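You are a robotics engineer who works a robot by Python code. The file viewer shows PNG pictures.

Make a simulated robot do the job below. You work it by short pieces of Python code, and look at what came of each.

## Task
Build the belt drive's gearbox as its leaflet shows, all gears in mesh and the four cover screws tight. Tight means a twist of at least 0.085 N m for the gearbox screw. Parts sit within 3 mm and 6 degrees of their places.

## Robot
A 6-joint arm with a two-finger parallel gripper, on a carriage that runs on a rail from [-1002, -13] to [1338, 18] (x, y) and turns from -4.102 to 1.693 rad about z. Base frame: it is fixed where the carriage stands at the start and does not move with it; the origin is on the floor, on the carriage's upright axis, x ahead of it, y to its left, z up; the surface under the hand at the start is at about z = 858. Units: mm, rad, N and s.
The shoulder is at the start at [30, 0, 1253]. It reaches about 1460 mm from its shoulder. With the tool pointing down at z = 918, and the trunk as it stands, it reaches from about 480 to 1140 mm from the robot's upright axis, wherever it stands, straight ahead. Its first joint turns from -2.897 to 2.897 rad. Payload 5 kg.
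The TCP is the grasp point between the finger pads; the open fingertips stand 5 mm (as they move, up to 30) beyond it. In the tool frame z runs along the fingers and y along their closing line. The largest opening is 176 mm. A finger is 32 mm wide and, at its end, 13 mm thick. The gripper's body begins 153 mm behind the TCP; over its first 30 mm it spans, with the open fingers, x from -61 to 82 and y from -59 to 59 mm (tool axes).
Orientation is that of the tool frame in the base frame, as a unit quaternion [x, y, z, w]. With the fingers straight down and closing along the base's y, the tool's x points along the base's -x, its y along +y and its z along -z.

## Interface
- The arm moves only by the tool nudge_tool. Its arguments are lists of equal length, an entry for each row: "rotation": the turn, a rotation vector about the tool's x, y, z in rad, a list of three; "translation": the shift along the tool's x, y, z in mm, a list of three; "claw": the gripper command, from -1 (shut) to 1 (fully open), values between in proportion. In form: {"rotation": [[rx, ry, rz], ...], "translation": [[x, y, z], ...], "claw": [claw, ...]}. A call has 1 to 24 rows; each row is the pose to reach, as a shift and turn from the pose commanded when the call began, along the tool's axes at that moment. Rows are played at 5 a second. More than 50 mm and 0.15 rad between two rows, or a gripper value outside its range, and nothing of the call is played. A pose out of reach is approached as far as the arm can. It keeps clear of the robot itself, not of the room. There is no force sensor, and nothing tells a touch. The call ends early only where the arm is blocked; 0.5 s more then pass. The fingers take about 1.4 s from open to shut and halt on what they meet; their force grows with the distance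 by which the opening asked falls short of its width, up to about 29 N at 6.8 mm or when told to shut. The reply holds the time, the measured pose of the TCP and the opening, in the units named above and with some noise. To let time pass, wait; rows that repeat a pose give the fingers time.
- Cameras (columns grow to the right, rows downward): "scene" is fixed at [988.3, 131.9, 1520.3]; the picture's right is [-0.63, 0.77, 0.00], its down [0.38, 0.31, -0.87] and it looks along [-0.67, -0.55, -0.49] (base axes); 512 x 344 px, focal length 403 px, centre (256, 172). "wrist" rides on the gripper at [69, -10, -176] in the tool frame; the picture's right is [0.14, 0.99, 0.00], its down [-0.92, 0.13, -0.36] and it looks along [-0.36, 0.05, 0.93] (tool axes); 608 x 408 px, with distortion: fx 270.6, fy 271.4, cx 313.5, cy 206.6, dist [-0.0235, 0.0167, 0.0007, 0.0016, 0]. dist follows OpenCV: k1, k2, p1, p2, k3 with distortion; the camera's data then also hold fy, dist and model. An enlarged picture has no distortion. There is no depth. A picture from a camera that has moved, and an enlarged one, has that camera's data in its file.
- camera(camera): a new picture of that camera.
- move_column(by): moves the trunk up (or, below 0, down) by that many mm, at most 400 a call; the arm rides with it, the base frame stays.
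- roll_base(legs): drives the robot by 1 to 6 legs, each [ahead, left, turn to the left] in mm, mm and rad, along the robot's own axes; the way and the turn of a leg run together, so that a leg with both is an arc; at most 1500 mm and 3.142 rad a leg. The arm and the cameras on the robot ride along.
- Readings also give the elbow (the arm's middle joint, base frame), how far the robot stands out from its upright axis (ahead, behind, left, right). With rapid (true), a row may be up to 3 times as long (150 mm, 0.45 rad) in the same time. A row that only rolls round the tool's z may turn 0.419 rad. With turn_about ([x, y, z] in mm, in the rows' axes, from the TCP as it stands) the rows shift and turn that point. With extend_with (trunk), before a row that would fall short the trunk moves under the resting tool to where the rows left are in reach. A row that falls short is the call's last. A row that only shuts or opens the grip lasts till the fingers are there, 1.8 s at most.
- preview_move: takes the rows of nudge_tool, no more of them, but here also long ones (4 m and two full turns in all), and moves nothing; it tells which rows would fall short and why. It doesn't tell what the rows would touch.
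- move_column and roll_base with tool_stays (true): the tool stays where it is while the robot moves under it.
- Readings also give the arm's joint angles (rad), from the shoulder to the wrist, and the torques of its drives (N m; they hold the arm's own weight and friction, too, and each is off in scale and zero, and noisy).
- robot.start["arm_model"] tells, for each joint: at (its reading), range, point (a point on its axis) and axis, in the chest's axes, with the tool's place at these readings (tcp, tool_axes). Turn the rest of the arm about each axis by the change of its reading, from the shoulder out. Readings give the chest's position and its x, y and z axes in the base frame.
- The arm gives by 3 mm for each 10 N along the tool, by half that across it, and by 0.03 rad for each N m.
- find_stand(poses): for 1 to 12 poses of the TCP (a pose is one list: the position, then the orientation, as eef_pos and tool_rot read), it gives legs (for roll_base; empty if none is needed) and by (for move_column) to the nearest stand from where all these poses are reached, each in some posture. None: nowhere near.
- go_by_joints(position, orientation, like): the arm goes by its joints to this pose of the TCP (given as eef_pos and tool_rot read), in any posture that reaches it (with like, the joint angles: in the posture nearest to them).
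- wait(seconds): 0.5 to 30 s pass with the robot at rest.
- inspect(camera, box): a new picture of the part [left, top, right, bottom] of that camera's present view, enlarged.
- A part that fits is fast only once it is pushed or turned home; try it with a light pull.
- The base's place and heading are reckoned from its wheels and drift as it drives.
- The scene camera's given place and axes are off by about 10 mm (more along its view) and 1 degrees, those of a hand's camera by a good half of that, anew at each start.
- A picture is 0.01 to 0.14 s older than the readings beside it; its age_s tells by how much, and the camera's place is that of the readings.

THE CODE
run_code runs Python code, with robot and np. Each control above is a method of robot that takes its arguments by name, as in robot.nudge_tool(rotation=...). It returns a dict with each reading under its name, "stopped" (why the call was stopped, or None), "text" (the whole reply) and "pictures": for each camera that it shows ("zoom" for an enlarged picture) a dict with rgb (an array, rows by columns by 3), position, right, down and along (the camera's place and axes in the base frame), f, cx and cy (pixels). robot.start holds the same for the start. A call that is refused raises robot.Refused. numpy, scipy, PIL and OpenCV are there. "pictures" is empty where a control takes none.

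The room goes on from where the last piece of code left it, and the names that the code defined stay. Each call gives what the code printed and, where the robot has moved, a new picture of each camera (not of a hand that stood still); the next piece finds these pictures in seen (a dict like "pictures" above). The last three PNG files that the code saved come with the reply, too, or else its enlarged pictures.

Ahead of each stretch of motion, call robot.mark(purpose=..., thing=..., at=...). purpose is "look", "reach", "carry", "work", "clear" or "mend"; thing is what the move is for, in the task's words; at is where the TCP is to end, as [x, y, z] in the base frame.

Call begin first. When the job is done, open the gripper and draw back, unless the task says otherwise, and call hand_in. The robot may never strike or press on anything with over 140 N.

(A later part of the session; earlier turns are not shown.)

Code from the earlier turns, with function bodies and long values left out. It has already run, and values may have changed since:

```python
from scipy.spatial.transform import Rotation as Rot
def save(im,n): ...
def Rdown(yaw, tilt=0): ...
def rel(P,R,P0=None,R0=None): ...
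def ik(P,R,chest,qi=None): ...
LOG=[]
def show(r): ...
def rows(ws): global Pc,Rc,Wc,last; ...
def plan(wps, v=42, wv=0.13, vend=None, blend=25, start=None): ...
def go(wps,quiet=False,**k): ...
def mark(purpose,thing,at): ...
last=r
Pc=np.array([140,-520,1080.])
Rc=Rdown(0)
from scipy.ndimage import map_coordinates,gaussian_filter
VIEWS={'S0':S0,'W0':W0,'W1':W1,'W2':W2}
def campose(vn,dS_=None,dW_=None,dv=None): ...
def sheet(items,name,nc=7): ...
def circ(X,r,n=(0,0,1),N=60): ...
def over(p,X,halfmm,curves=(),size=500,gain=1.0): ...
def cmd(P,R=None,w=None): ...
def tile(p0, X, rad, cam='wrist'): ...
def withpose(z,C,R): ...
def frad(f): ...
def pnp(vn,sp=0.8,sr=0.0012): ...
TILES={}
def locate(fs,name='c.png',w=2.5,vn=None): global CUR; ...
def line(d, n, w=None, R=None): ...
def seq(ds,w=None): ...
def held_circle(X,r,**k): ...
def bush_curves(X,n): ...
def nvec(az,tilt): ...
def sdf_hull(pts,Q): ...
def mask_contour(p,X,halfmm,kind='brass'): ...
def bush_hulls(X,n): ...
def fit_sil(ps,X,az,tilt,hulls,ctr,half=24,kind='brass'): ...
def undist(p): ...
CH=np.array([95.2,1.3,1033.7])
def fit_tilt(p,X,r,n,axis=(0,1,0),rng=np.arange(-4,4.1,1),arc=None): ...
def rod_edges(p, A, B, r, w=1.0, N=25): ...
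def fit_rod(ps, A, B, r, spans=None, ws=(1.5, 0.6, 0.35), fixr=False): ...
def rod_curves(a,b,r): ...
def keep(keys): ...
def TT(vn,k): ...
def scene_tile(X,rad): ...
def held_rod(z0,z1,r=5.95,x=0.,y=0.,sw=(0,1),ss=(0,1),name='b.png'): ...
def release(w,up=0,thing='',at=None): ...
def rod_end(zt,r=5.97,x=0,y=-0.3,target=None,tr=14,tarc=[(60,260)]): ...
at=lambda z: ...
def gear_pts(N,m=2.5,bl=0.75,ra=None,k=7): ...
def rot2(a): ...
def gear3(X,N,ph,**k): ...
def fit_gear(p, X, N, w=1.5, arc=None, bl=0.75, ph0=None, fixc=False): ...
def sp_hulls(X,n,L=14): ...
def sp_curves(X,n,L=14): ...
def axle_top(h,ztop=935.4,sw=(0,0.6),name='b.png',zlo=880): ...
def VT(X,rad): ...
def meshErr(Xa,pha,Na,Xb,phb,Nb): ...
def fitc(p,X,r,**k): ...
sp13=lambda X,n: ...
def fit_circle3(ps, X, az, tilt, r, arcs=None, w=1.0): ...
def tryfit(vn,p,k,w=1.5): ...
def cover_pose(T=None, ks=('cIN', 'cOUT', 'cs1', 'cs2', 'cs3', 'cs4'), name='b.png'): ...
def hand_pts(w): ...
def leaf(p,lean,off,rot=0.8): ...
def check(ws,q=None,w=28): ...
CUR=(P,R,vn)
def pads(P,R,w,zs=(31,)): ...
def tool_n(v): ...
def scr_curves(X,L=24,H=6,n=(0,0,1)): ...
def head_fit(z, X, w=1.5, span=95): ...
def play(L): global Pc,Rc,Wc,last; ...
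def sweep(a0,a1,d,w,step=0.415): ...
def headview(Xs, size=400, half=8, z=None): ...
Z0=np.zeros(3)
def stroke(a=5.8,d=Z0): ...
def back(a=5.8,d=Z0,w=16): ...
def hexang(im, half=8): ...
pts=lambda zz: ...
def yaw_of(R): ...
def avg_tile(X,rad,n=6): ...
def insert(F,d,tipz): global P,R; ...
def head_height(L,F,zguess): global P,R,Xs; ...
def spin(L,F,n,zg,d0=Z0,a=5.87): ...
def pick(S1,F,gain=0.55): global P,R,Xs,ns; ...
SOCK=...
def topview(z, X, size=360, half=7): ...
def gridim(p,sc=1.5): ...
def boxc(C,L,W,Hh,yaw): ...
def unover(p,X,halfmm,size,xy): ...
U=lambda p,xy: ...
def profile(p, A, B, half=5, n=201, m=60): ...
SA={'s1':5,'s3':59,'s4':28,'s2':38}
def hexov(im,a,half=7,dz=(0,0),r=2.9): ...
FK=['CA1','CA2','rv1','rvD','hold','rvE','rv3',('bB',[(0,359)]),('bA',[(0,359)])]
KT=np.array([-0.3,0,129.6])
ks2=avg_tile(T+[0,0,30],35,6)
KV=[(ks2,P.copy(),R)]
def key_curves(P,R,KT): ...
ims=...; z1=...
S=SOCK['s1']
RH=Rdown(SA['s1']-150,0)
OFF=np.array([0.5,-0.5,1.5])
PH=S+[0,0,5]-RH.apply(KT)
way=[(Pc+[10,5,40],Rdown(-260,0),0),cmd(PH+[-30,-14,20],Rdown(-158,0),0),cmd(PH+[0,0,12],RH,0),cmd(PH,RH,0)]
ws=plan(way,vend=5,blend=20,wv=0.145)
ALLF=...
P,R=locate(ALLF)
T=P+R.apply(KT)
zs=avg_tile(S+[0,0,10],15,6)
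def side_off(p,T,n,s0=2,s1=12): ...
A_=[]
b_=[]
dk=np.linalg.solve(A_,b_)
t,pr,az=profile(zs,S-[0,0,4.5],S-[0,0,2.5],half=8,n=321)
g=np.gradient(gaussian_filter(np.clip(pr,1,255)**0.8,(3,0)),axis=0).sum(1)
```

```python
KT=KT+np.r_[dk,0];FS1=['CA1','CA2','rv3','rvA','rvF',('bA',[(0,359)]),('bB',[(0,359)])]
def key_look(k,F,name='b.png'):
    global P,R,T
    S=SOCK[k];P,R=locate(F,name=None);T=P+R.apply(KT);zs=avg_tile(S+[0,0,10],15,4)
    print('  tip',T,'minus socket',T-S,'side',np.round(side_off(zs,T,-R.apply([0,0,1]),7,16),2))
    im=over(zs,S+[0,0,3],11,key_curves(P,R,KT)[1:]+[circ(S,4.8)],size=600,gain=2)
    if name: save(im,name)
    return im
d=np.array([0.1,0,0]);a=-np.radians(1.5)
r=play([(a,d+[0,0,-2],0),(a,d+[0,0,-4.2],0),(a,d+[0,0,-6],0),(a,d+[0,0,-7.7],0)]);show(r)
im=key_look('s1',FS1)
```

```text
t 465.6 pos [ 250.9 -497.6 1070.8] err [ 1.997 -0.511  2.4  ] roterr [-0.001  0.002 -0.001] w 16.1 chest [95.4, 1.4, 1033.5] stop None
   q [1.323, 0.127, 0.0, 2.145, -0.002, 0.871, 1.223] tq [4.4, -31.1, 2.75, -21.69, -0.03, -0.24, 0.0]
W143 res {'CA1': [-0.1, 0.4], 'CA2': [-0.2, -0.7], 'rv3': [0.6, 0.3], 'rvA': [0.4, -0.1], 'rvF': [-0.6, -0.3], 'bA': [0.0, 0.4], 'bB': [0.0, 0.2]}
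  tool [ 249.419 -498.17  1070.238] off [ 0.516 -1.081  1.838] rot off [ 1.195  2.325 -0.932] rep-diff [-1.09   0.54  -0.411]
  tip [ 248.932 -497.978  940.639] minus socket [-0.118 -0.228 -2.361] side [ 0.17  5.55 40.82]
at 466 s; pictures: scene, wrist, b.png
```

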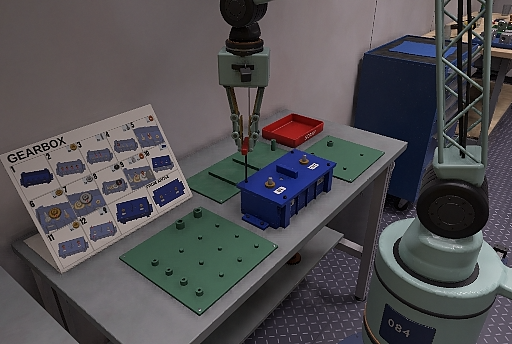

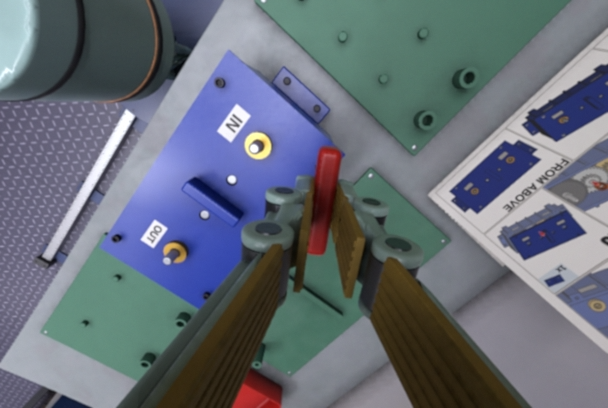

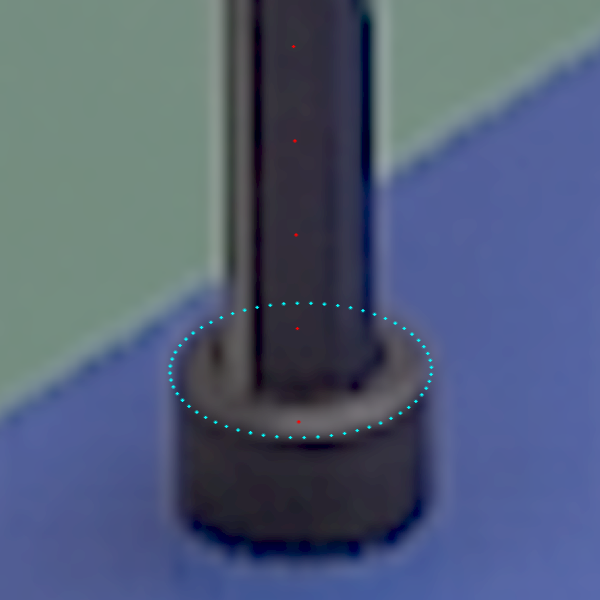

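```python
mark('work','gearbox screw',P+[0,0,-1])
q7=lambda: ik(Pc,Rc,CH,np.array(last['joint angles']))[0][6]
tot=0
for i in range(8):
    d=np.array([0,0,-1.6]) if i==0 else Z0
    r=play([(0.03,d,0),(0.06,d,0)]);tot+=0.06
    print('turned %.2f'%tot,'w',r['grip_width'],'lag %.3f'%(q7()-r['joint angles'][6]),'tq',r['joint torques'])
    if r['joint torques'][6]>0.4 or r['grip_width']>16.5: break
im=key_look('s1',FS1)
```

```text
turned 0.06 w 16.1 lag -0.000 tq [6.13, -29.77, 2.59, -21.65, -0.42, -0.48, -0.08]
turned 0.12 w 16.1 lag 0.006 tq [4.37, -30.44, 3.18, -20.8, 0.28, -0.09, 0.13]
turned 0.18 w 16.1 lag 0.010 tq [5.29, -32.16, 2.66, -20.62, -0.05, 0.3, 0.29]
turned 0.24 w 16.1 lag 0.004 tq [5.25, -31.9, 2.94, -22.67, 0.6, -0.61, -0.03]
turned 0.30 w 16.1 lag -0.008 tq [4.4, -30.36, 3.2, -21.42, 0.93, -0.73, 0.32]
turned 0.36 w 16.1 lag -0.002 tq [4.59, -30.06, 3.04, -21.05, 0.67, -0.17, 0.05]
turned 0.42 w 16.1 lag 0.002 tq [5.09, -29.92, 2.33, -20.94, 0.66, -0.32, -0.02]
turned 0.48 w 16.1 lag 0.008 tq [6.44, -30.41, 2.73, -20.77, -0.16, -0.63, 0.31]
W144 res {'CA1': [-0.4, 0.3], 'rv3': [0.7, -0.1], 'rvA': [0.8, 0.1], 'rvF': [-0.9, -0.5], 'bB': [-0.0, 0.2]}
  tool [ 249.273 -498.313 1069.268] off [ 0.37  -1.224  2.468] rot off [2.175 2.005 7.984] rep-diff [-0.585  0.985 -0.411]
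  tip [ 248.864 -497.914  939.67 ] minus socket [-0.186 -0.164 -3.33 ] side [-0.03  4.91 40.82]
at 471 s; pictures: scene, wrist, b.png
```

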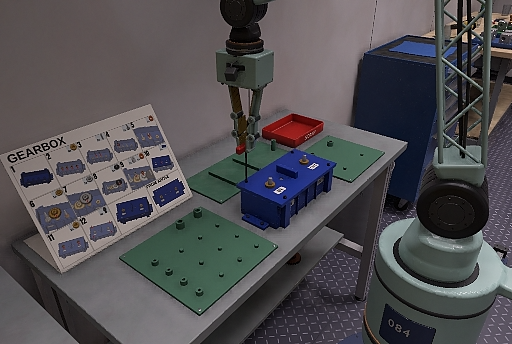

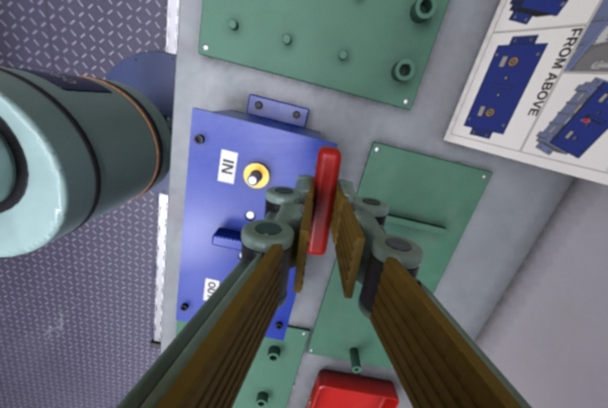

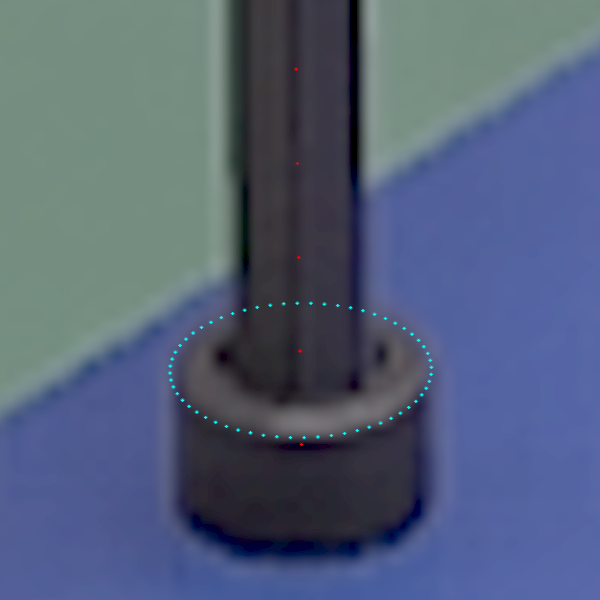

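```python
for i in range(7):
    r=play([(0.05,Z0,0),(0.10,Z0,0),(0.15,Z0,0)]);tot+=0.15
    print('turned %.2f'%tot,'w',r['grip_width'],'lag %.3f'%(q7()-r['joint angles'][6]),'tq',r['joint torques'])
    if r['joint torques'][6]>0.48 or r['grip_width']>16.4 or r['stopped']: break
im=key_look('s1',ALLF)
```

```text
turned 0.63 w 16.1 lag 0.011 tq [6.9, -29.33, 2.72, -21.39, -0.01, -0.36, 0.44]
turned 0.78 w 16.1 lag 0.011 tq [5.48, -29.51, 2.43, -20.52, 0.72, 0.21, 0.55]
W145 res {'rv3': [-0.0, -0.0], 'rvA': [0.7, -0.9], 'rvB': [0.1, 0.3], 'rvF': [-1.0, -0.0], 'hold': [-0.1, 0.4], 'rvD': [0.0, 0.4]}
  tool [ 249.098 -497.942 1068.908] off [ 0.195 -0.853  2.108] rot off [-0.665  2.452 13.521] rep-diff [-0.507 -0.506 -0.336]
  tip [ 248.673 -497.875  939.309] minus socket [-0.377 -0.125 -3.691] side [-0.09  5.53 40.81]
at 473 s; pictures: scene, wrist, b.png
```

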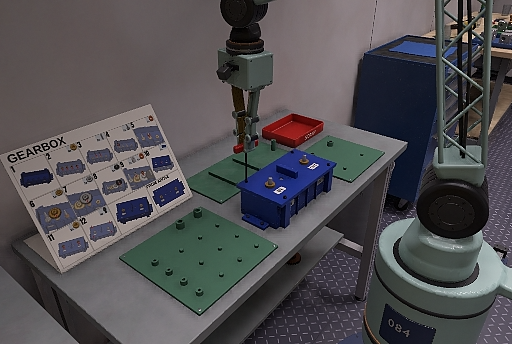

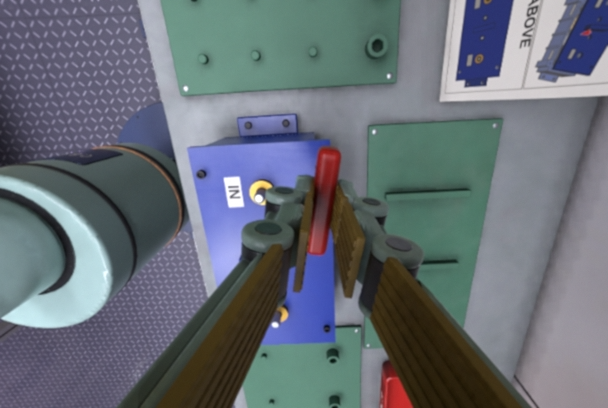

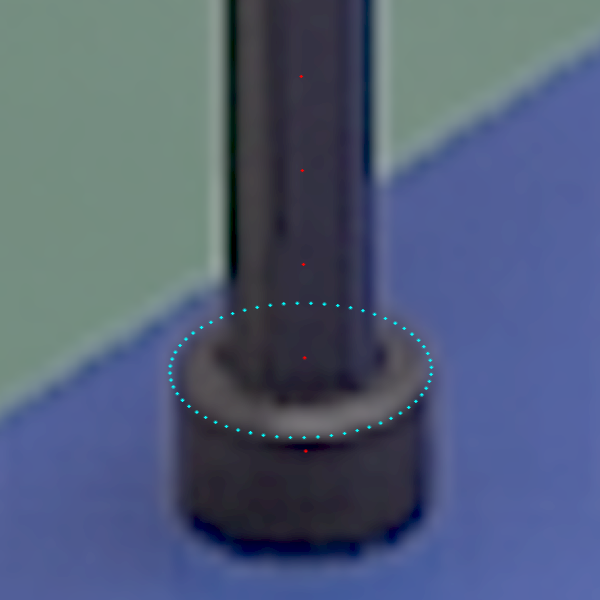

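```python
def key_go(k,yaw,zc=977,OFF_=(0.4,-0.6,1.8)):
    global OFF,P,R,T
    OFF=np.array(OFF_);S=SOCK[k];RH=Rdown(yaw,0);PH=S+[0,0,4.5]-RH.apply(KT)
    mark('clear','hex key',Pc+[0,0,10])
    r=play([(-0.05,Z0,0),(-0.05,[0,0,3],0),(-0.05,[0,0,9],0)])
    y0=yaw_of(Rc);y0+=360*np.round((np.degrees(-last['joint angles'][0]-last['joint angles'][6])-y0)/360)
    zt=zc+KT[2];u=(PH-Pc)*[1,1,0];L=np.linalg.norm(u);u/=L
    way=[cmd(np.r_[(Pc+u*14)[:2],zt],Rdown(y0+(yaw-y0)*0.1,0),0),cmd(np.r_[(Pc+u*L/2)[:2],zt],Rdown(y0+(yaw-y0)*0.5,0),0),cmd(np.r_[(PH-u*16)[:2],zt],Rdown(y0+(yaw-y0)*0.92,0),0),cmd(PH+[0,0,10],RH,0),cmd(PH,RH,0)]
    ws=plan(way,vend=5,blend=15,wv=0.145);mm=check(ws,w=16);print('lifted: w',r['grip_width'],'err',np.array(r['eef_pos'])-Pc,'yaw',y0,'->',yaw)
    assert mm>0.04 and (np.array(r['eef_pos'])-Pc)[2]>-2
    mark('carry','hex key',S+[0,0,-3.3]-RH.apply(KT))
    r=go(way,vend=5,blend=15,wv=0.145)
    P,R=locate(ALLF);T=P+R.apply(KT);zs=avg_tile(S+[0,0,10],15,6)
    o=side_off(zs,T,-R.apply([0,0,1]));print('tip',T,'minus socket',T-S,'side',np.round(o,2));KV.append((zs,P.copy(),R))
    keep({kk:(X,10) for kk,X in SOCK.items()})
    return over(zs,S+[0,0,3],11,key_curves(P,R,KT)+[circ(S,4.8)],size=600,gain=2)
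im=key_go('s4',-62)
z=avg_tile(SOCK['s1'],10,4);ims=[('s4',im),('s1',over(z,SOCK['s1']-[0,0,2],10,[circ(SOCK['s1'],4.8),circ(SOCK['s1']*[1,1,0]+[0,0,937.45],4.8)],size=600,gain=2))]
sheet(ims,'b.png')
if (CUR[2],'s1') in TILES:
    z1=TT(CUR[2],'s1');v_=SOCK['s1']-z1['position'];save(hexov(topview(z1,SOCK['s1'],size=500),SA['s1'],dz=-0.3*v_[:2]/abs(v_[2])),'a.png')
```

```text
rows 19 joint margin 0.209 max step 0.18 end [ 1.856 -0.067  0.     2.357 -0.     0.851 -0.774] lowest [1054, 1069, 1074, 1074, 1074, 1074, 1074, 1074, 1074, 1074, 1074, 1074, 1074, 1074, 1074, 1067, 1059, 1051, 1045]
lifted: w 15.8 err [ 1.797 -0.211  0.5  ] yaw -187.8259190445501 -> -62
!!! time_s: 477.2
eef_pos: [94.3, -410.8, 1105.7]
tool_rot: [0.792, 0.611, -0.003, -0.002]
grip_width: 15.8
joint angles: [1.635, -0.054, 0.0, 2.265, -0.012, 0.929, 0.197]
joint torques: [5.74, -20.36, 2.89, -22.99, 0.04, -0.07, -0.07]
elbow: [123.7, -7.7, 1684.7]
out of reach, approached as far as the arm can: row 12 (row 12: the arm would meet the robot's body; short by 17.0 mm and 0.122 rad)
joints allow a turn about the tool's z of: [2.793, -3.142]
trunk travel left (down, up): [0.0, 350.0]
robot x, y, heading: [96.5, -2.2, -0.004]
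stands out: [1475.0, 1329.0, 290.0, 476.0]
chest position: [95.5, 1.3, 1033.5]
chest axes: [[1.0, -0.0016, -0.0001], [0.0016, 1.0, 0.0001], [0.0001, -0.0001, 1.0]]
t 477.2 pos [  94.3 -410.8 1105.7] err [ 77.443 -42.571  30.1  ] roterr [-0.003  0.007 -0.745] w 15.8 chest [95.5, 1.3, 1033.5] stop None
   q [1.635, -0.054, 0.0, 2.265, -0.012, 0.929, 0.197] tq [5.74, -20.36, 2.89, -22.99, 0.04, -0.07, -0.07]
W146 res {'CA1': [-1.2, -1.7], 'rv2': [-1.1, -0.1], 'rvA': [0.2, -0.5], 'rvB': [1.0, 0.8], 'rvD': [1.1, 0.8], 'rvE': [0.0, 0.3], 'hold': [-0.2, -0.2], 'bB': [-0.2, 0.0]}
  tool [  93.888 -411.503 1106.21 ] off [ 77.031 -43.274  30.61 ] rot off [  -5.531    8.536 -746.83 ] rep-diff [ 0.406 -0.057 -0.433]
tip [  92.461 -411.855  976.618] minus socket [ 75.261 -42.845  33.318] side [ 0.28  5.03 31.63]
at 477 s; pictures: scene, wrist, c.png, b.png, a.png
```

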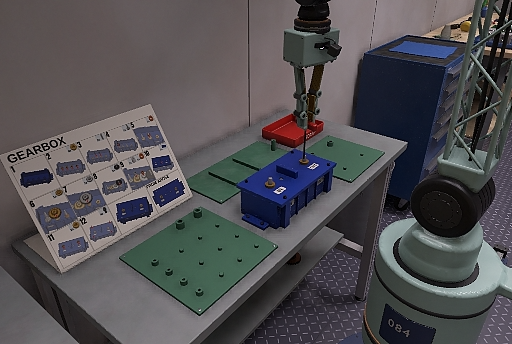

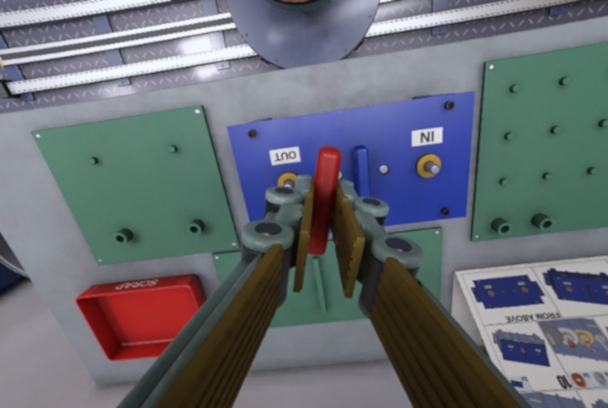

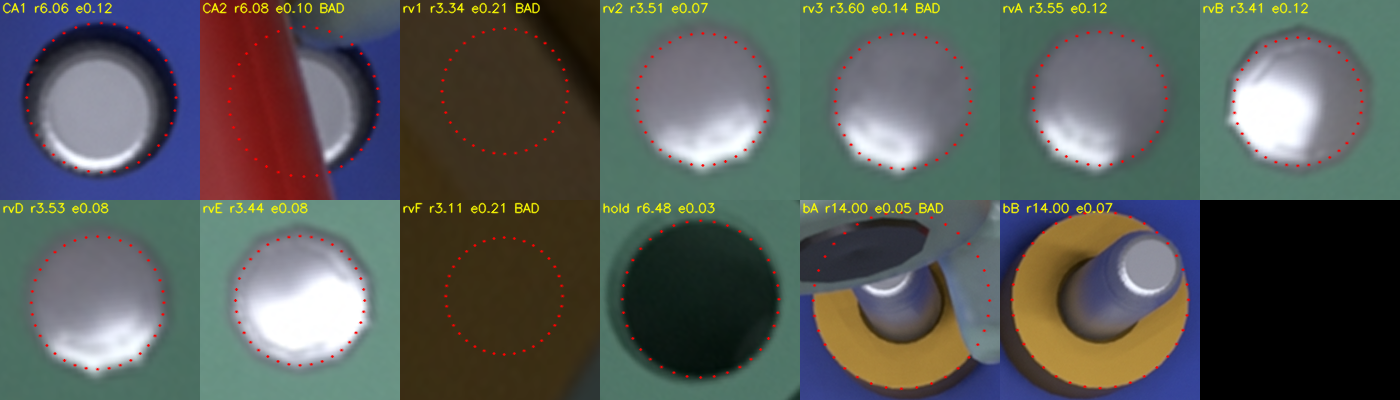

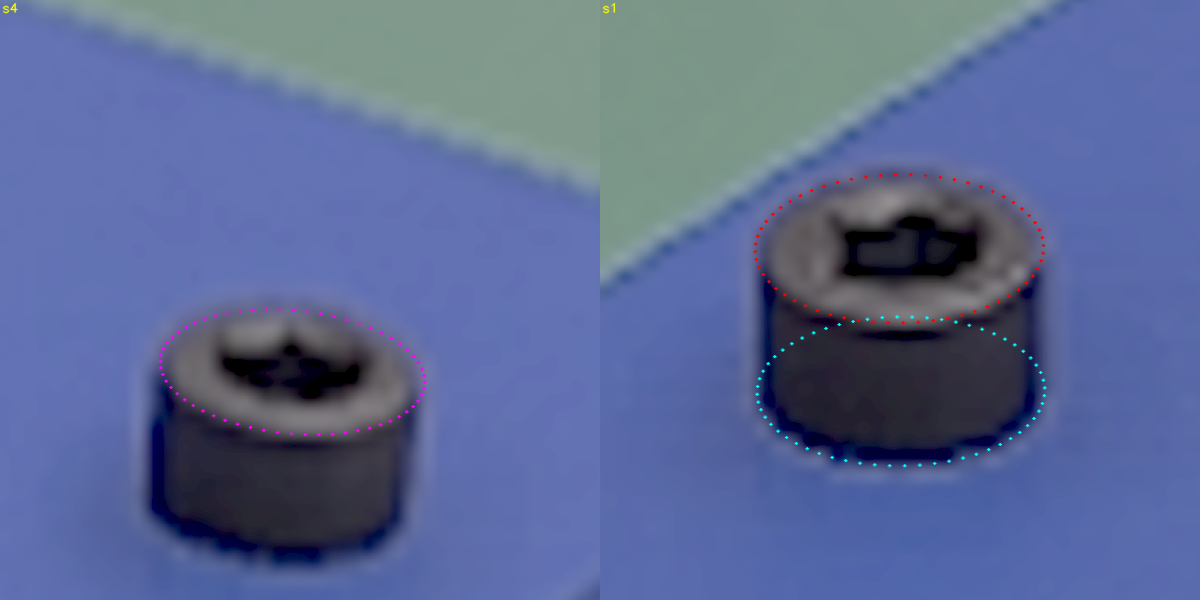

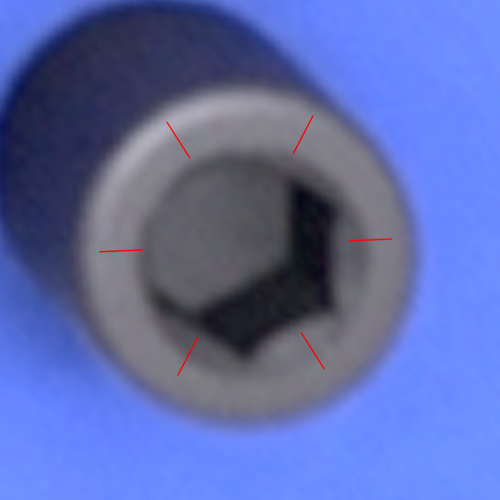

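```python
P0_,R0_,_,_=LOG[-2];S=SOCK['s4'];yaw=-62;y0=-187.8259;RH=Rdown(yaw,0);PH=S+[0,0,4.5]-RH.apply(KT)
zt=977+KT[2];u=(PH-P0_)*[1,1,0];L=np.linalg.norm(u);u/=L
way=[cmd(np.r_[(P0_+u*14)[:2],zt],Rdown(y0+(yaw-y0)*0.1,0),0),cmd(np.r_[(P0_+u*L/2)[:2],zt],Rdown(y0+(yaw-y0)*0.5,0),0),cmd(np.r_[(PH-u*16)[:2],zt],Rdown(y0+(yaw-y0)*0.92,0),0),cmd(PH+[0,0,10],RH,0),cmd(PH,RH,0)]
ws=plan(way,vend=5,blend=15,wv=0.145,start=(P0_,R0_,0))
for i in(9,10,11): print('row',i+1,ws[i][0],round(yaw_of(ws[i][1]),2),ik(ws[i][0],ws[i][1],CH,np.array(last['joint angles']))[0])
print('located',P,round(yaw_of(R),2))
for up in(60,80,100):
    for X in([17.2,-369,1069],[17.2,-369,1092],[95,-395,1100],[247,-366,1069],[247,-366,1100]):
        q,c=ik(np.array(X,float),Rdown(-62,0),CH+[0,0,up],np.array(last['joint angles']));print(up,X,'j2 %.3f'%q[1],'elbow margin %.3f'%(2.5656-q[3]))
```

```text
row 10 [ 110.686 -420.181 1104.8  ] -113.5 [ 1.605 -0.04   0.     2.256 -0.     0.926  0.376]
row 11 [  95.309 -411.667 1104.8  ] -105.52 [ 1.643 -0.052  0.     2.268 -0.     0.926  0.199]
row 12 [  79.933 -403.154 1104.8  ] -97.54 [ 1.682 -0.063  0.     2.279 -0.     0.925  0.02 ]
located [  93.888 -411.503 1106.21 ] -104.79
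60 [17.2, -369, 1069] j2 0.020 elbow margin 0.115
60 [17.2, -369, 1092] j2 -0.013 elbow margin 0.147
60 [95, -395, 1100] j2 -0.006 elbow margin 0.177
60 [247, -366, 1069] j2 0.021 elbow margin 0.117
60 [247, -366, 1100] j2 -0.021 elbow margin 0.160
80 [17.2, -369, 1069] j2 0.050 elbow margin 0.089
80 [17.2, -369, 1092] j2 0.015 elbow margin 0.119
80 [95, -395, 1100] j2 0.021 elbow margin 0.149
80 [247, -366, 1069] j2 0.052 elbow margin 0.091
80 [247, -366, 1100] j2 0.006 elbow margin 0.132
100 [17.2, -369, 1069] j2 0.083 elbow margin 0.065
100 [17.2, -369, 1092] j2 0.045 elbow margin 0.093
100 [95, -395, 1100] j2 0.049 elbow margin 0.123
100 [247, -366, 1069] j2 0.084 elbow margin 0.067
100 [247, -366, 1100] j2 0.035 elbow margin 0.106
at 477 s; pictures: none, as the robot has not moved
```

```python
Pc=ws[10][0]+0.07*(ws[11][0]-ws[10][0]);Rc=Rdown(-104.95,0)
mark('carry','hex key',S+[0,0,-3.3]-RH.apply(KT))
r=robot.move_column(by=80,tool_stays=True);last=r;show(r);CH0=CH.copy();CH=CH0+[0,0,r['chest position'][2]-1033.5]
P,R=locate(ALLF,name=None)
def prev_ws(ws):
    t=[rel(P_,R_) for P_,R_,_ in ws];return robot.preview_move(rotation=[a[1] for a in t],translation=[a[0] for a in t],claw=[-1]*len(t))['text']
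way=[cmd(np.r_[(PH-u*16)[:2],zt-6],Rdown(-68,0),0),cmd(PH+[0,0,10],RH,0),cmd(PH,RH,0)]
ws=plan(way,vend=5,blend=15,wv=0.145);check(ws,w=16);print(prev_ws(ws))
```

```text
t 479.0 pos [  94.2 -410.4 1105.2] err [-0.033  0.671  0.4  ] roterr [0.001 0.006 0.003] w 15.8 chest [95.5, 2.2, 1111.6] stop None
   q [1.637, 0.033, 0.0, 2.381, -0.01, 0.726, 0.197] tq [5.1, -23.13, 2.79, -20.83, 0.05, -0.08, 0.04]
W147 res {'CA1': [-0.2, -1.6], 'rv2': [-0.6, -0.5], 'rvB': [0.2, 0.3], 'rvD': [1.5, 0.6], 'rvE': [-0.1, 0.2], 'hold': [-0.0, -0.2], 'bA': [-0.3, 1.0], 'bB': [-0.0, 0.2]}
  tool [  93.792 -410.853 1105.744] off [-0.441  0.218  0.944] rot off [-3.116  6.839  2.174] rep-diff [-0.186 -0.464  0.451]
rows 9 joint margin 0.099 max step 0.17 end [ 1.856  0.036  0.     2.466 -0.     0.639 -0.774] lowest [1073, 1072, 1071, 1070, 1069, 1066, 1059, 1051, 1045]
every row is in reach
at 479 s; pictures: scene, wrist, 2249_zoom.png, 2250_zoom.png, 2251_zoom.png
```

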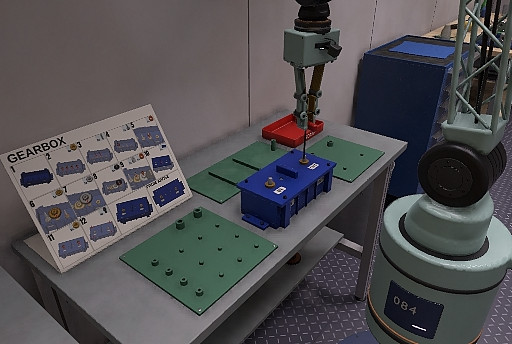

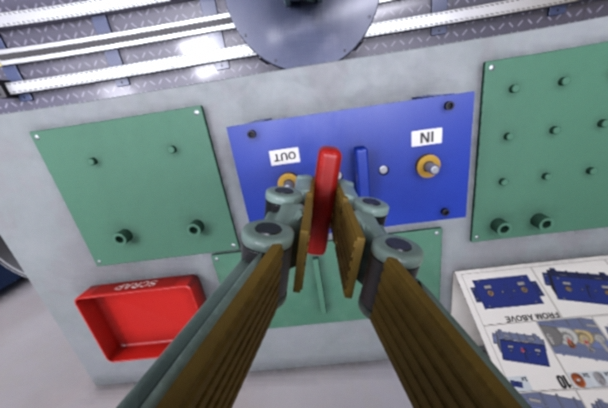

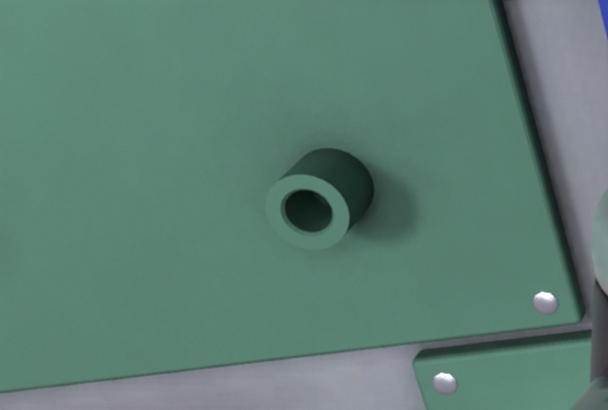

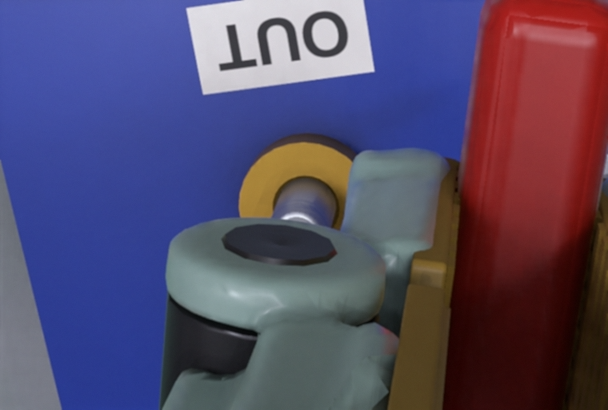

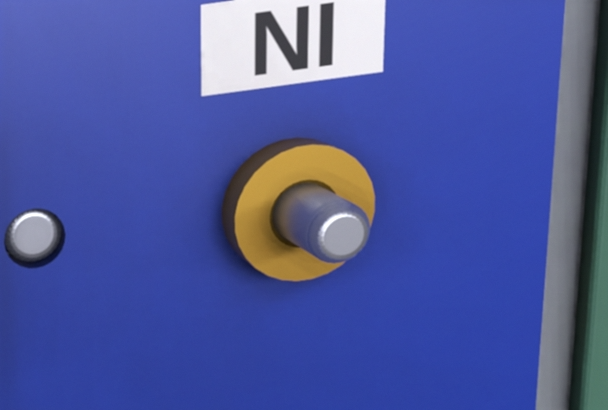

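```python
T=P+R.apply(KT);zs=avg_tile(T+[0,0,10],15,6);KV=[(zs,P.copy(),R)];print('side',side_off(zs,T,-R.apply([0,0,1])))
OFF=np.array([-0.4,-0.2,1.0]);ROFF=Rot.from_rotvec([-0.002,0.004,0])
way=[cmd(np.r_[(PH-u*16)[:2],zt-6],Rdown(-68,0),0),cmd(PH+[0,0,10],RH,0),cmd(PH+[0,0,0.5],RH,0)]
r=go(way,vend=5,blend=15,wv=0.145)
def key_hover(k):
    global P,R,T
    S=SOCK[k];P,R=locate(ALLF);T=P+R.apply(KT);zs=avg_tile(S+[0,0,10],15,6)
    o=side_off(zs,T,-R.apply([0,0,1]));print('tip',T,'minus socket',T-S,'side',np.round(o,2));KV.append((zs,P.copy(),R))
    keep({kk:(X,10) for kk,X in SOCK.items()})
    return over(zs,S+[0,0,3],11,key_curves(P,R,KT)+[circ(S,4.8)],size=600,gain=2)
def kt_fit(KV):
    A_=[];b_=[]
    for p,P_,R_ in KV:
        o,wd,az=side_off(p,P_+R_.apply(KT),-R_.apply([0,0,1]));e=np.array([np.cos(np.radians(az+90)),np.sin(np.radians(az+90)),0])
        A_.append(R_.inv().apply(e)[:2]);b_.append(o)
    print(np.round(A_,2).tolist(),np.round(b_,2));return np.linalg.lstsq(np.r_[A_,0.3*np.eye(2)],np.r_[b_,0,0],rcond=None)[0]
save(key_hover('s4'),'b.png');dk=kt_fit(KV);print(dk,'tip',P+R.apply(KT+np.r_[dk,0])-SOCK['s4'],'yaw',yaw_of(R))
```

```text
side (np.float64(0.19196178596466806), np.float64(4.94034614302218), np.float64(31.61442464770122))
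t 481.3 pos [  18.3 -366.  1075.9] err [ 0.643  2.629 -1.   ] roterr [0.005 0.004 0.004] w 15.8 chest [95.5, 2.2, 1111.6] stop None
   q [1.848, 0.037, 0.0, 2.464, -0.005, 0.648, -0.771] tq [5.1, -21.94, 2.9, -19.47, -0.03, -0.1, -0.04]
W148 res {'rv1': [0.1, -0.4], 'rv2': [-0.4, -0.6], 'rvD': [0.7, 1.3], 'rvE': [-0.0, -0.1], 'hold': [-0.2, 0.3]}
  tool [  17.793 -367.553 1077.18 ] off [0.136 1.076 0.28 ] rot off [2.305 4.602 6.074] rep-diff [-0.56  -0.911  0.419]
tip [  17.657 -367.175  947.581] minus socket [0.457 1.835 4.281] side [ 0.3   4.85 27.57]
[[0.69, -0.72], [1.0, 0.01]] [0.19 0.3 ]
[0.279 0.   ] tip [0.325 2.081 4.282] yaw -61.65233240446062
at 481 s; pictures: scene, wrist, c.png, b.png
```

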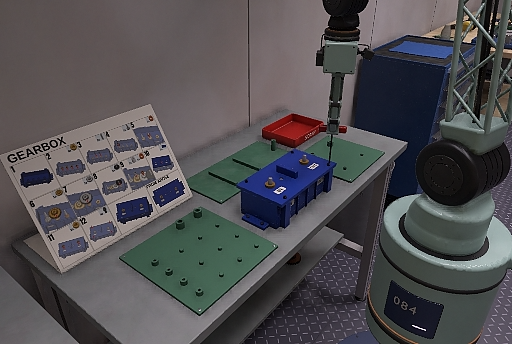

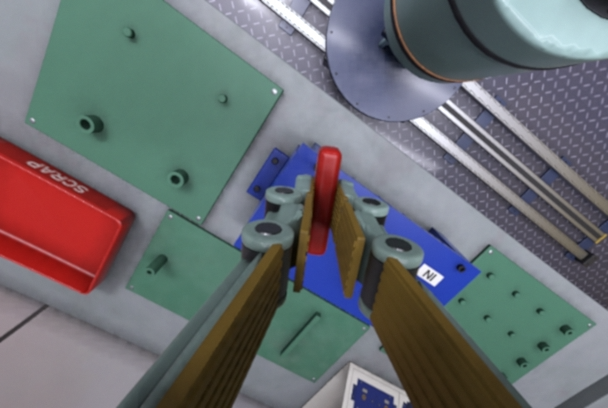

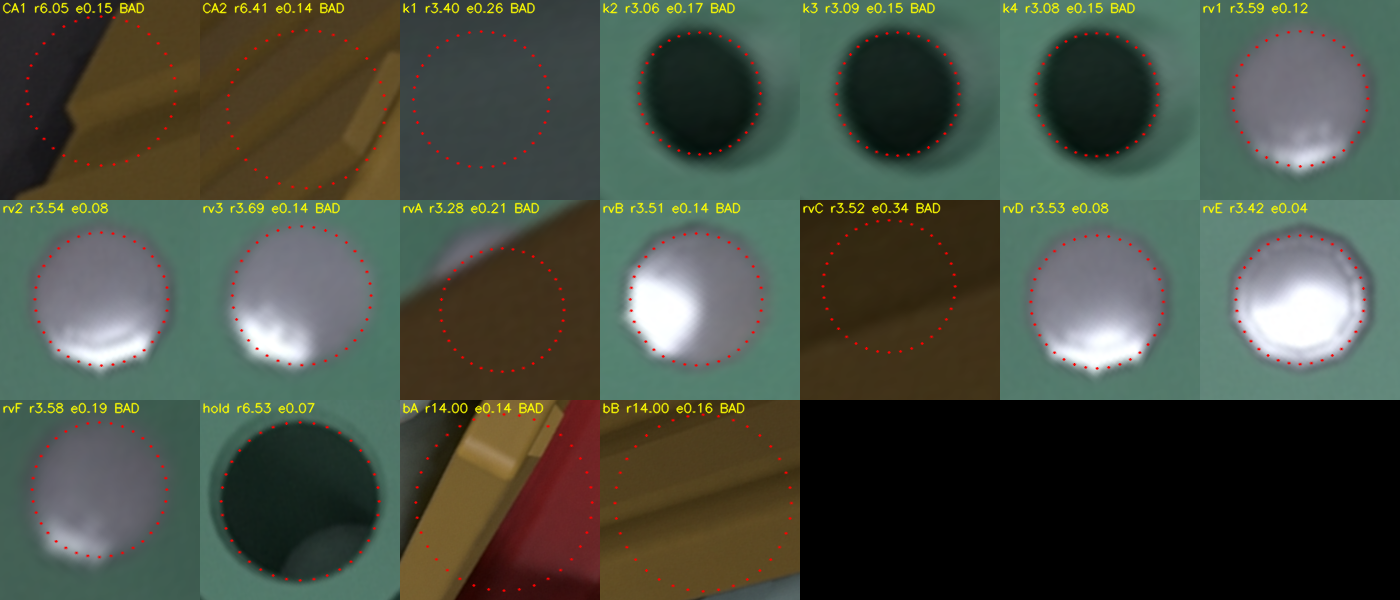

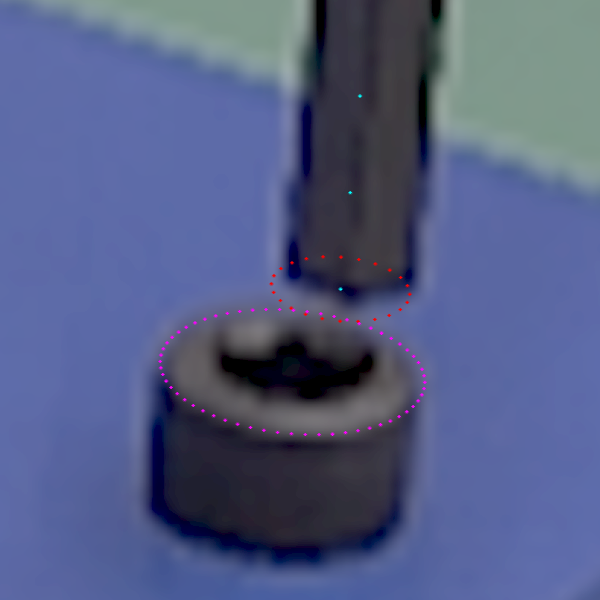

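```python
KT=KT+np.r_[dk,0];KV=[]
d=np.array([-0.2,-1.75,-2.0]);r=rows(seq([d*[0.7,0.7,0.4],d]));show(r)
FS4=['rv1','rv2','rvD','rvE','hold','rvB','rv3']
ALLF0=ALLF;ALLF=FS4;save(key_hover('s4'),'b.png');ALLF=ALLF0
```

```text
t 482.0 pos [  18.5 -369.7 1075.1] err [1.043 0.679 0.2  ] roterr [0.005 0.004 0.004] w 15.8 chest [95.6, 2.0, 1111.6] stop None
   q [1.845, 0.042, 0.0, 2.463, -0.005, 0.642, -0.768] tq [4.98, -23.44, 2.66, -18.69, 0.09, 0.02, -0.03]
W149 res {'rv1': [0.1, -0.2], 'rv2': [-0.7, -0.4], 'rvD': [1.2, 1.5], 'rvE': [-0.2, -0.4], 'hold': [-0.0, 0.3]}
  tool [  18.029 -370.244 1074.994] off [0.572 0.135 0.094] rot off [2.539 3.316 5.144] rep-diff [-0.205 -0.766 -0.267]
tip [  17.928 -369.59   945.396] minus socket [ 0.728 -0.58   2.096] side [-0.03  4.84 27.69]
at 482 s; pictures: scene, wrist, c.png, b.png
```

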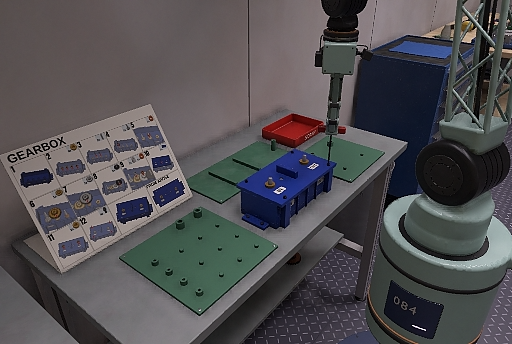

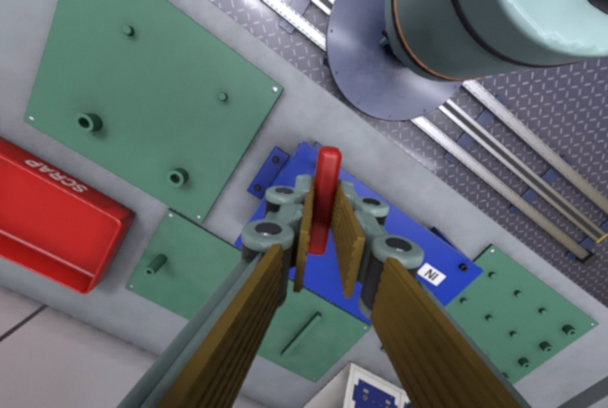

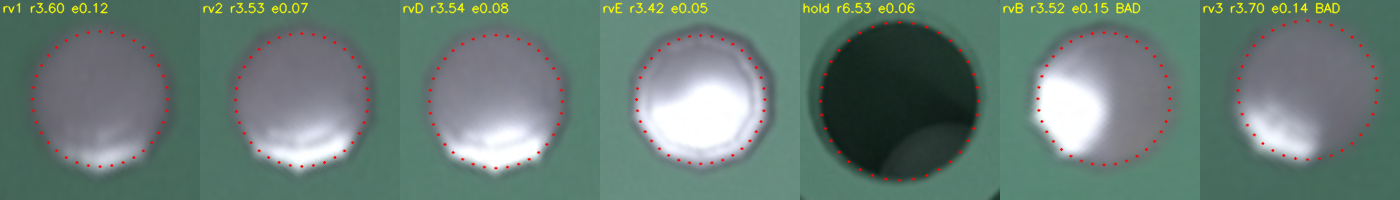

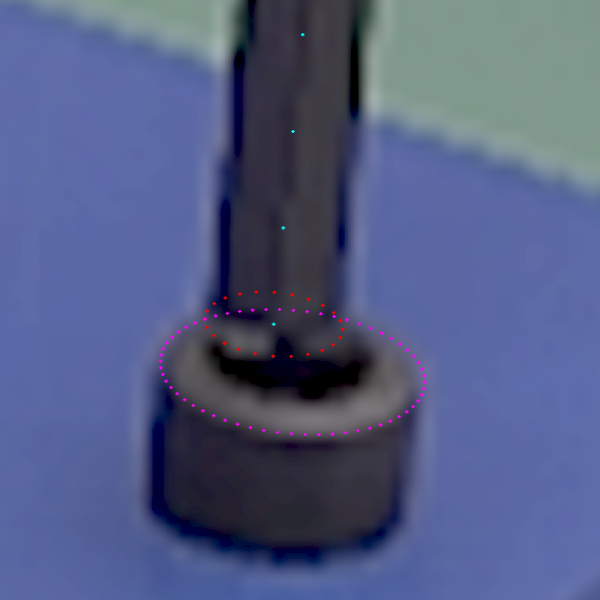

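```python
d=np.array([-0.4,0.25,0]);r=rows(seq([d+[0,0,-0.7],d+[0,0,-1.8],d+[0,0,-3.0],d+[0,0,-4.2]]));show(r)
im=key_look('s4',FS4)
```

```text
t 483.2 pos [  17.5 -368.7 1070.7] err [0.443 1.429 0.   ] roterr [0.002 0.004 0.007] w 15.8 chest [95.6, 2.2, 1111.6] stop None
   q [1.85, 0.047, 0.0, 2.47, -0.002, 0.628, -0.775] tq [5.25, -22.17, 3.0, -18.89, 0.0, -0.03, 0.0]
W150 res {'rv1': [-0.1, -0.3], 'rv2': [-0.4, -1.0], 'rvD': [0.3, 1.2], 'rvE': [-0.3, 0.2], 'hold': [-0.1, 0.1], 'rvB': [0.2, 0.4], 'rv3': [0.3, -0.4]}
  tool [  17.417 -369.472 1071.303] off [0.36  0.657 0.603] rot off [0.494 4.057 4.543] rep-diff [ 0.498  0.317 -0.924]
  tip [  17.221 -369.084  941.703] minus socket [ 0.021 -0.074 -1.597] side [ 0.08  4.85 27.65]
at 483 s; pictures: scene, wrist, b.png
```

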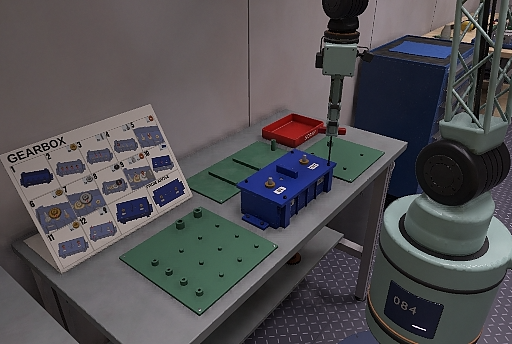

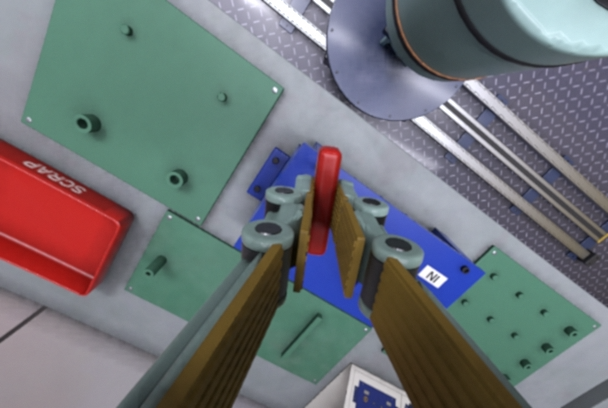

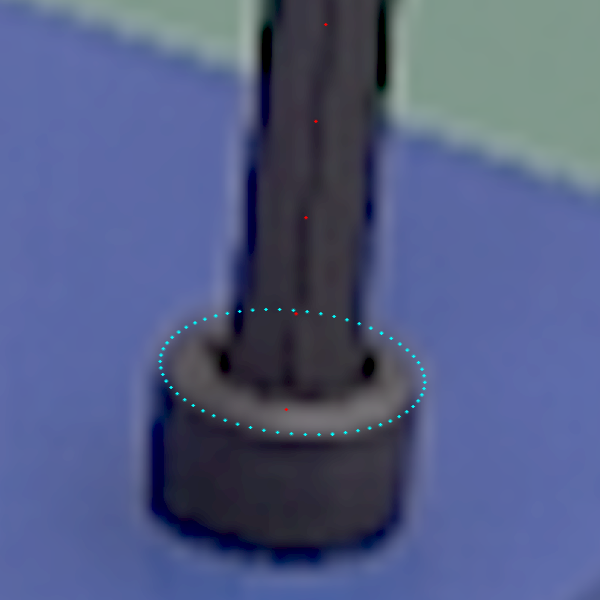

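```python
def tighten(k,push,first=1.0):
    mark('work','gearbox screw',P+[0,0,-push+0.7]);tot=0;j0=last['joint angles'][6];c0=q7()
    d=np.array([0,0,-push]);hits=0
    for i in range(20):
        if i==0: L=[(0,d*0.5,0),(0,d,0)]+sweep(0,first-0.15,d,0,0.3)+[(first-0.05,d,0),(first,d,0)];a=first
        else:
            a=0.3 if tq<0.3 else 0.15
            if last['joint angles'][6]+a>2.96: print('out of travel');break
            L=[(a*0.5,Z0,0),(a*0.83,Z0,0),(a,Z0,0)]
        r=play(L);tot+=a;tq=r['joint torques'][6];lag=q7()-r['joint angles'][6]
        print('turned %.2f'%tot,'w',r['grip_width'],'lag %.3f'%lag,'tq',r['joint torques'])
        hits=hits+1 if tq>0.38 else 0
        if hits>=2 and tq>0.48 or tq>0.75 and lag>0.015 or r['grip_width']>16.6 or r['stopped']: break
    return tot
tot=tighten('s4',2.6);im=key_look('s4',ALLF)
```

```text
turned 1.00 w 15.8 lag -0.002 tq [6.75, -23.77, 2.34, -18.88, 0.01, -0.66, -0.49]
turned 1.30 w 15.8 lag 0.001 tq [5.61, -20.7, 3.14, -20.34, -0.01, -0.33, -0.16]
turned 1.60 w 15.8 lag -0.001 tq [5.82, -21.88, 2.86, -19.79, 0.18, -0.39, 0.02]
turned 1.90 w 15.8 lag -0.010 tq [5.94, -22.42, 3.25, -19.84, -0.09, -0.66, -0.19]
turned 2.20 w 15.8 lag 0.002 tq [5.13, -23.04, 2.63, -19.62, -0.07, -0.87, 0.18]
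turned 2.50 w 15.8 lag 0.009 tq [6.28, -23.96, 2.86, -20.6, 0.14, -1.02, 0.17]
turned 2.80 w 16.2 lag 0.016 tq [3.45, -22.65, 2.62, -20.46, 0.08, -1.23, 1.0]
W151 res {'CA2': [-0.3, 0.0], 'rv2': [-0.7, 0.5], 'rvD': [0.6, -1.5], 'hold': [0.4, -0.1], 'bA': [1.3, 0.6]}
  tool [  16.942 -369.557 1069.07 ] off [-0.115  0.572  0.97 ] rot off [ 4.367  4.932 22.088] rep-diff [-0.675  1.304  0.147]
  tip [  17.007 -368.722  939.472] minus socket [-0.193  0.288 -3.828] side [-0.4   5.45 27.63]
at 491 s; pictures: scene, wrist, b.png
```

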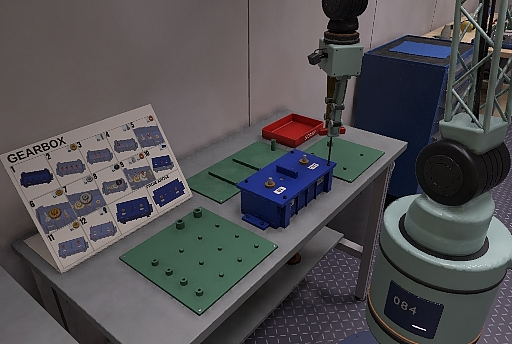

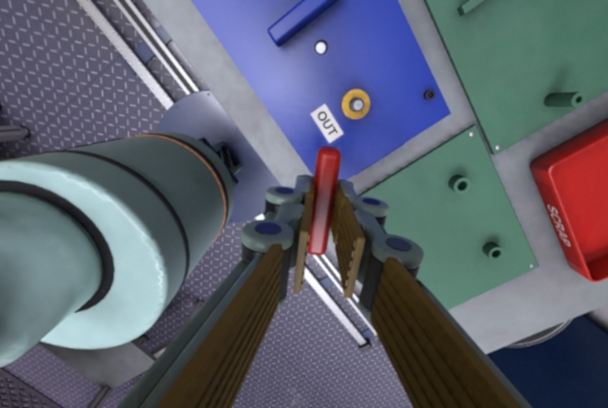

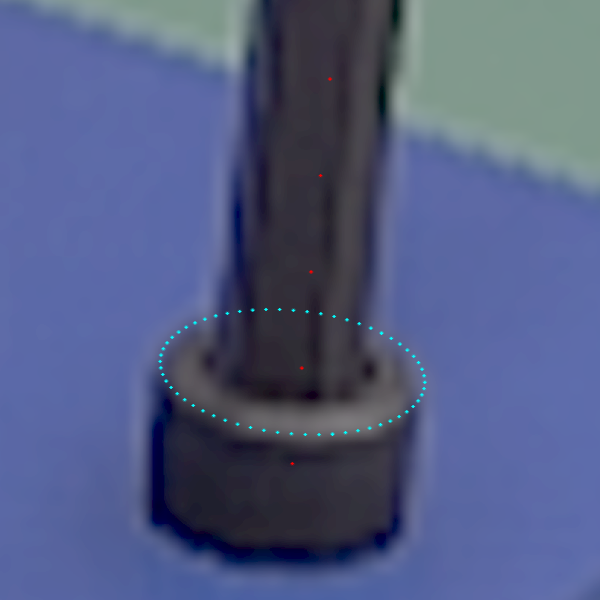

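```python
def key_way(k,yaw,zc,start,y0):
    S=SOCK[k];RH=Rdown(yaw,0);PH=S+[0,0,4.0]-RH.apply(KT);Ps=start
    zt=zc+KT[2];u=(PH-Ps)*[1,1,0];L=np.linalg.norm(u);u/=L
    Y=lambda f:Rdown(y0+(yaw-y0)*f,0)
    return [cmd(np.r_[(Ps+u*L*0.06)[:2],zt],Y(0.08),0),cmd(np.r_[(Ps+u*L/2)[:2],zt],Y(0.5),0),cmd(np.r_[(PH-u*L*0.05)[:2],zt],Y(0.94),0),cmd(PH+[0,0,7],RH,0),cmd(PH,RH,0)]
def key_lift():
    mark('clear','hex key',Pc+[0,0,10])
    r=play([(-0.06,Z0,0),(-0.06,[0,0,3],0),(-0.06,[0,0,9],0)]);print('lifted: w',r['grip_width'],'err',np.array(r['eef_pos'])-Pc,'tq',r['joint torques'])
    assert (np.array(r['eef_pos'])-Pc)[2]>-2.5
def cur_yaw():
    y0=yaw_of(Rc);return y0+360*np.round((np.degrees(-last['joint angles'][0]-last['joint angles'][6])-y0)/360)
OFF=np.array([0.3,0.5,0.5]);ROFF=Rot.from_rotvec([0.002,0.004,0.004])
way=key_way('s3',29.5,957,Pc+[0,0,9],cur_yaw()+3.4)
ws=plan(way,vend=5,blend=12,wv=0.145,start=(Pc+[0,0,9],Rc*Rot.from_rotvec([0,0,-0.06]),0));mm=check(ws,w=16)
sub=ws[1::2]+[(ws[-1][0]-[0,0,8.5],ws[-1][1],0)]
t=[rel(P_,R_) for P_,R_,_ in sub];txt=prev_ws(sub);print(txt)
if txt.startswith('every row') and mm>0.04:
    key_lift();mark('carry','hex key',SOCK['s3']+[0,0,126.2])
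    r=go(way,vend=5,blend=12,wv=0.145);KV=[]
    save(key_hover('s3'),'b.png');print('yaw',yaw_of(R))
```

```text
rows 33 joint margin 0.087 max step 0.13 end [ 1.254  0.036  0.     2.464  0.005  0.639 -1.769] lowest [1048, 1051, 1055, 1055, 1055, 1055, 1055, 1055, 1055, 1055, 1055, 1055, 1055, 1055, 1055, 1055, 1055, 1055, 1055, 1055, 1055, 1055, 1055, 1055, 1055, 1055, 1055, 1055, 1055, 1054, 1053, 1051, 1045]
would fall short: row 11, 12, 13, 14, 15, 16, 17 (row 11: joint 6 at its end (1 is at the shoulder); short by 9.0 mm and 2.496 rad; another posture of the arm reaches the last pose; with extend_with the robot looks for a place from which the rows are in reach)
at 491 s; pictures: scene, wrist
```

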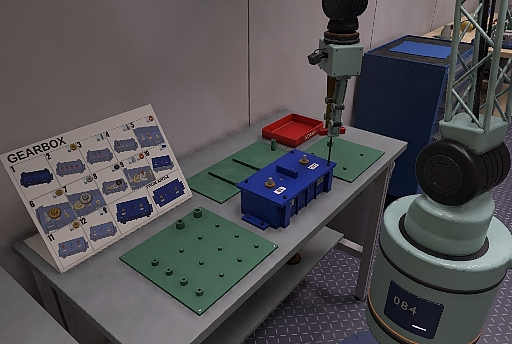

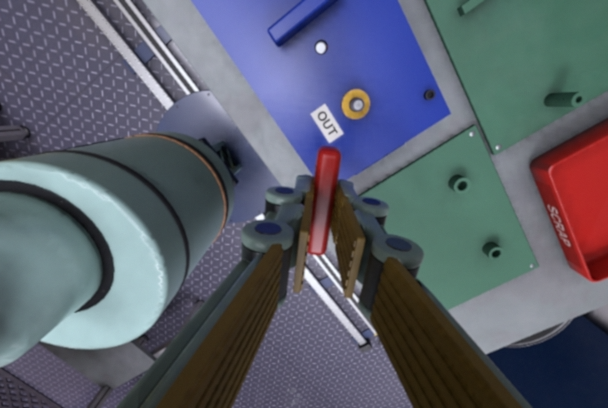

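```python
def prev_ws(ws):
    t=[rel(P_,R_) for P_,R_,_ in ws];rv=[np.array(a[1]) for a in t]
    for i in range(1,len(rv)):
        if np.linalg.norm(rv[i]-rv[i-1])>3: rv[i]=rv[i]*(1-2*np.pi/np.linalg.norm(rv[i]))
    return robot.preview_move(rotation=[[float(x) for x in a] for a in rv],translation=[a[0] for a in t],claw=[-1]*len(t))['text']
txt=prev_ws(sub);print(txt)
if txt.startswith('every row') and mm>0.04:
    key_lift();mark('carry','hex key',SOCK['s3']+[0,0,126.2])
    r=go(way,vend=5,blend=12,wv=0.145);KV=[]
    save(key_hover('s3'),'b.png');print('yaw',yaw_of(R))
```

```text
every row is in reach
lifted: w 15.9 err [-0.457  0.129  1.1  ] tq [4.38, -22.74, 3.29, -19.1, -0.2, -0.24, 0.3]
t 499.4 pos [ 247.2 -363.9 1076.3] err [ 0.31   2.332 -0.25 ] roterr [0.001 0.002 0.003] w 15.9 chest [95.5, 2.1, 1111.6] stop None
   q [1.248, 0.037, 0.0, 2.468, 0.002, 0.637, -1.766] tq [5.04, -22.87, 2.69, -19.22, 0.0, -0.04, 0.14]
W152 res {'CA1': [-0.3, -0.2], 'CA2': [0.3, -0.2], 'k1': [-0.2, 0.1], 'k2': [-0.2, 0.2], 'k3': [-0.1, 0.0], 'rv3': [0.3, 0.5], 'rvA': [-0.1, 0.4], 'rvC': [-0.1, -0.6], 'bB': [-0.1, -0.1]}
  tool [ 246.592 -363.958 1075.953] off [-0.298  2.273 -0.597] rot off [2.499 2.069 3.364] rep-diff [ 0.58   0.071 -0.248]
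tip [ 246.782 -364.082  946.353] minus socket [-0.348  1.838  2.903] side [-0.31  5.49 34.21]
yaw 29.463434430464325
at 499 s; pictures: scene, wrist, c.png, b.png
```

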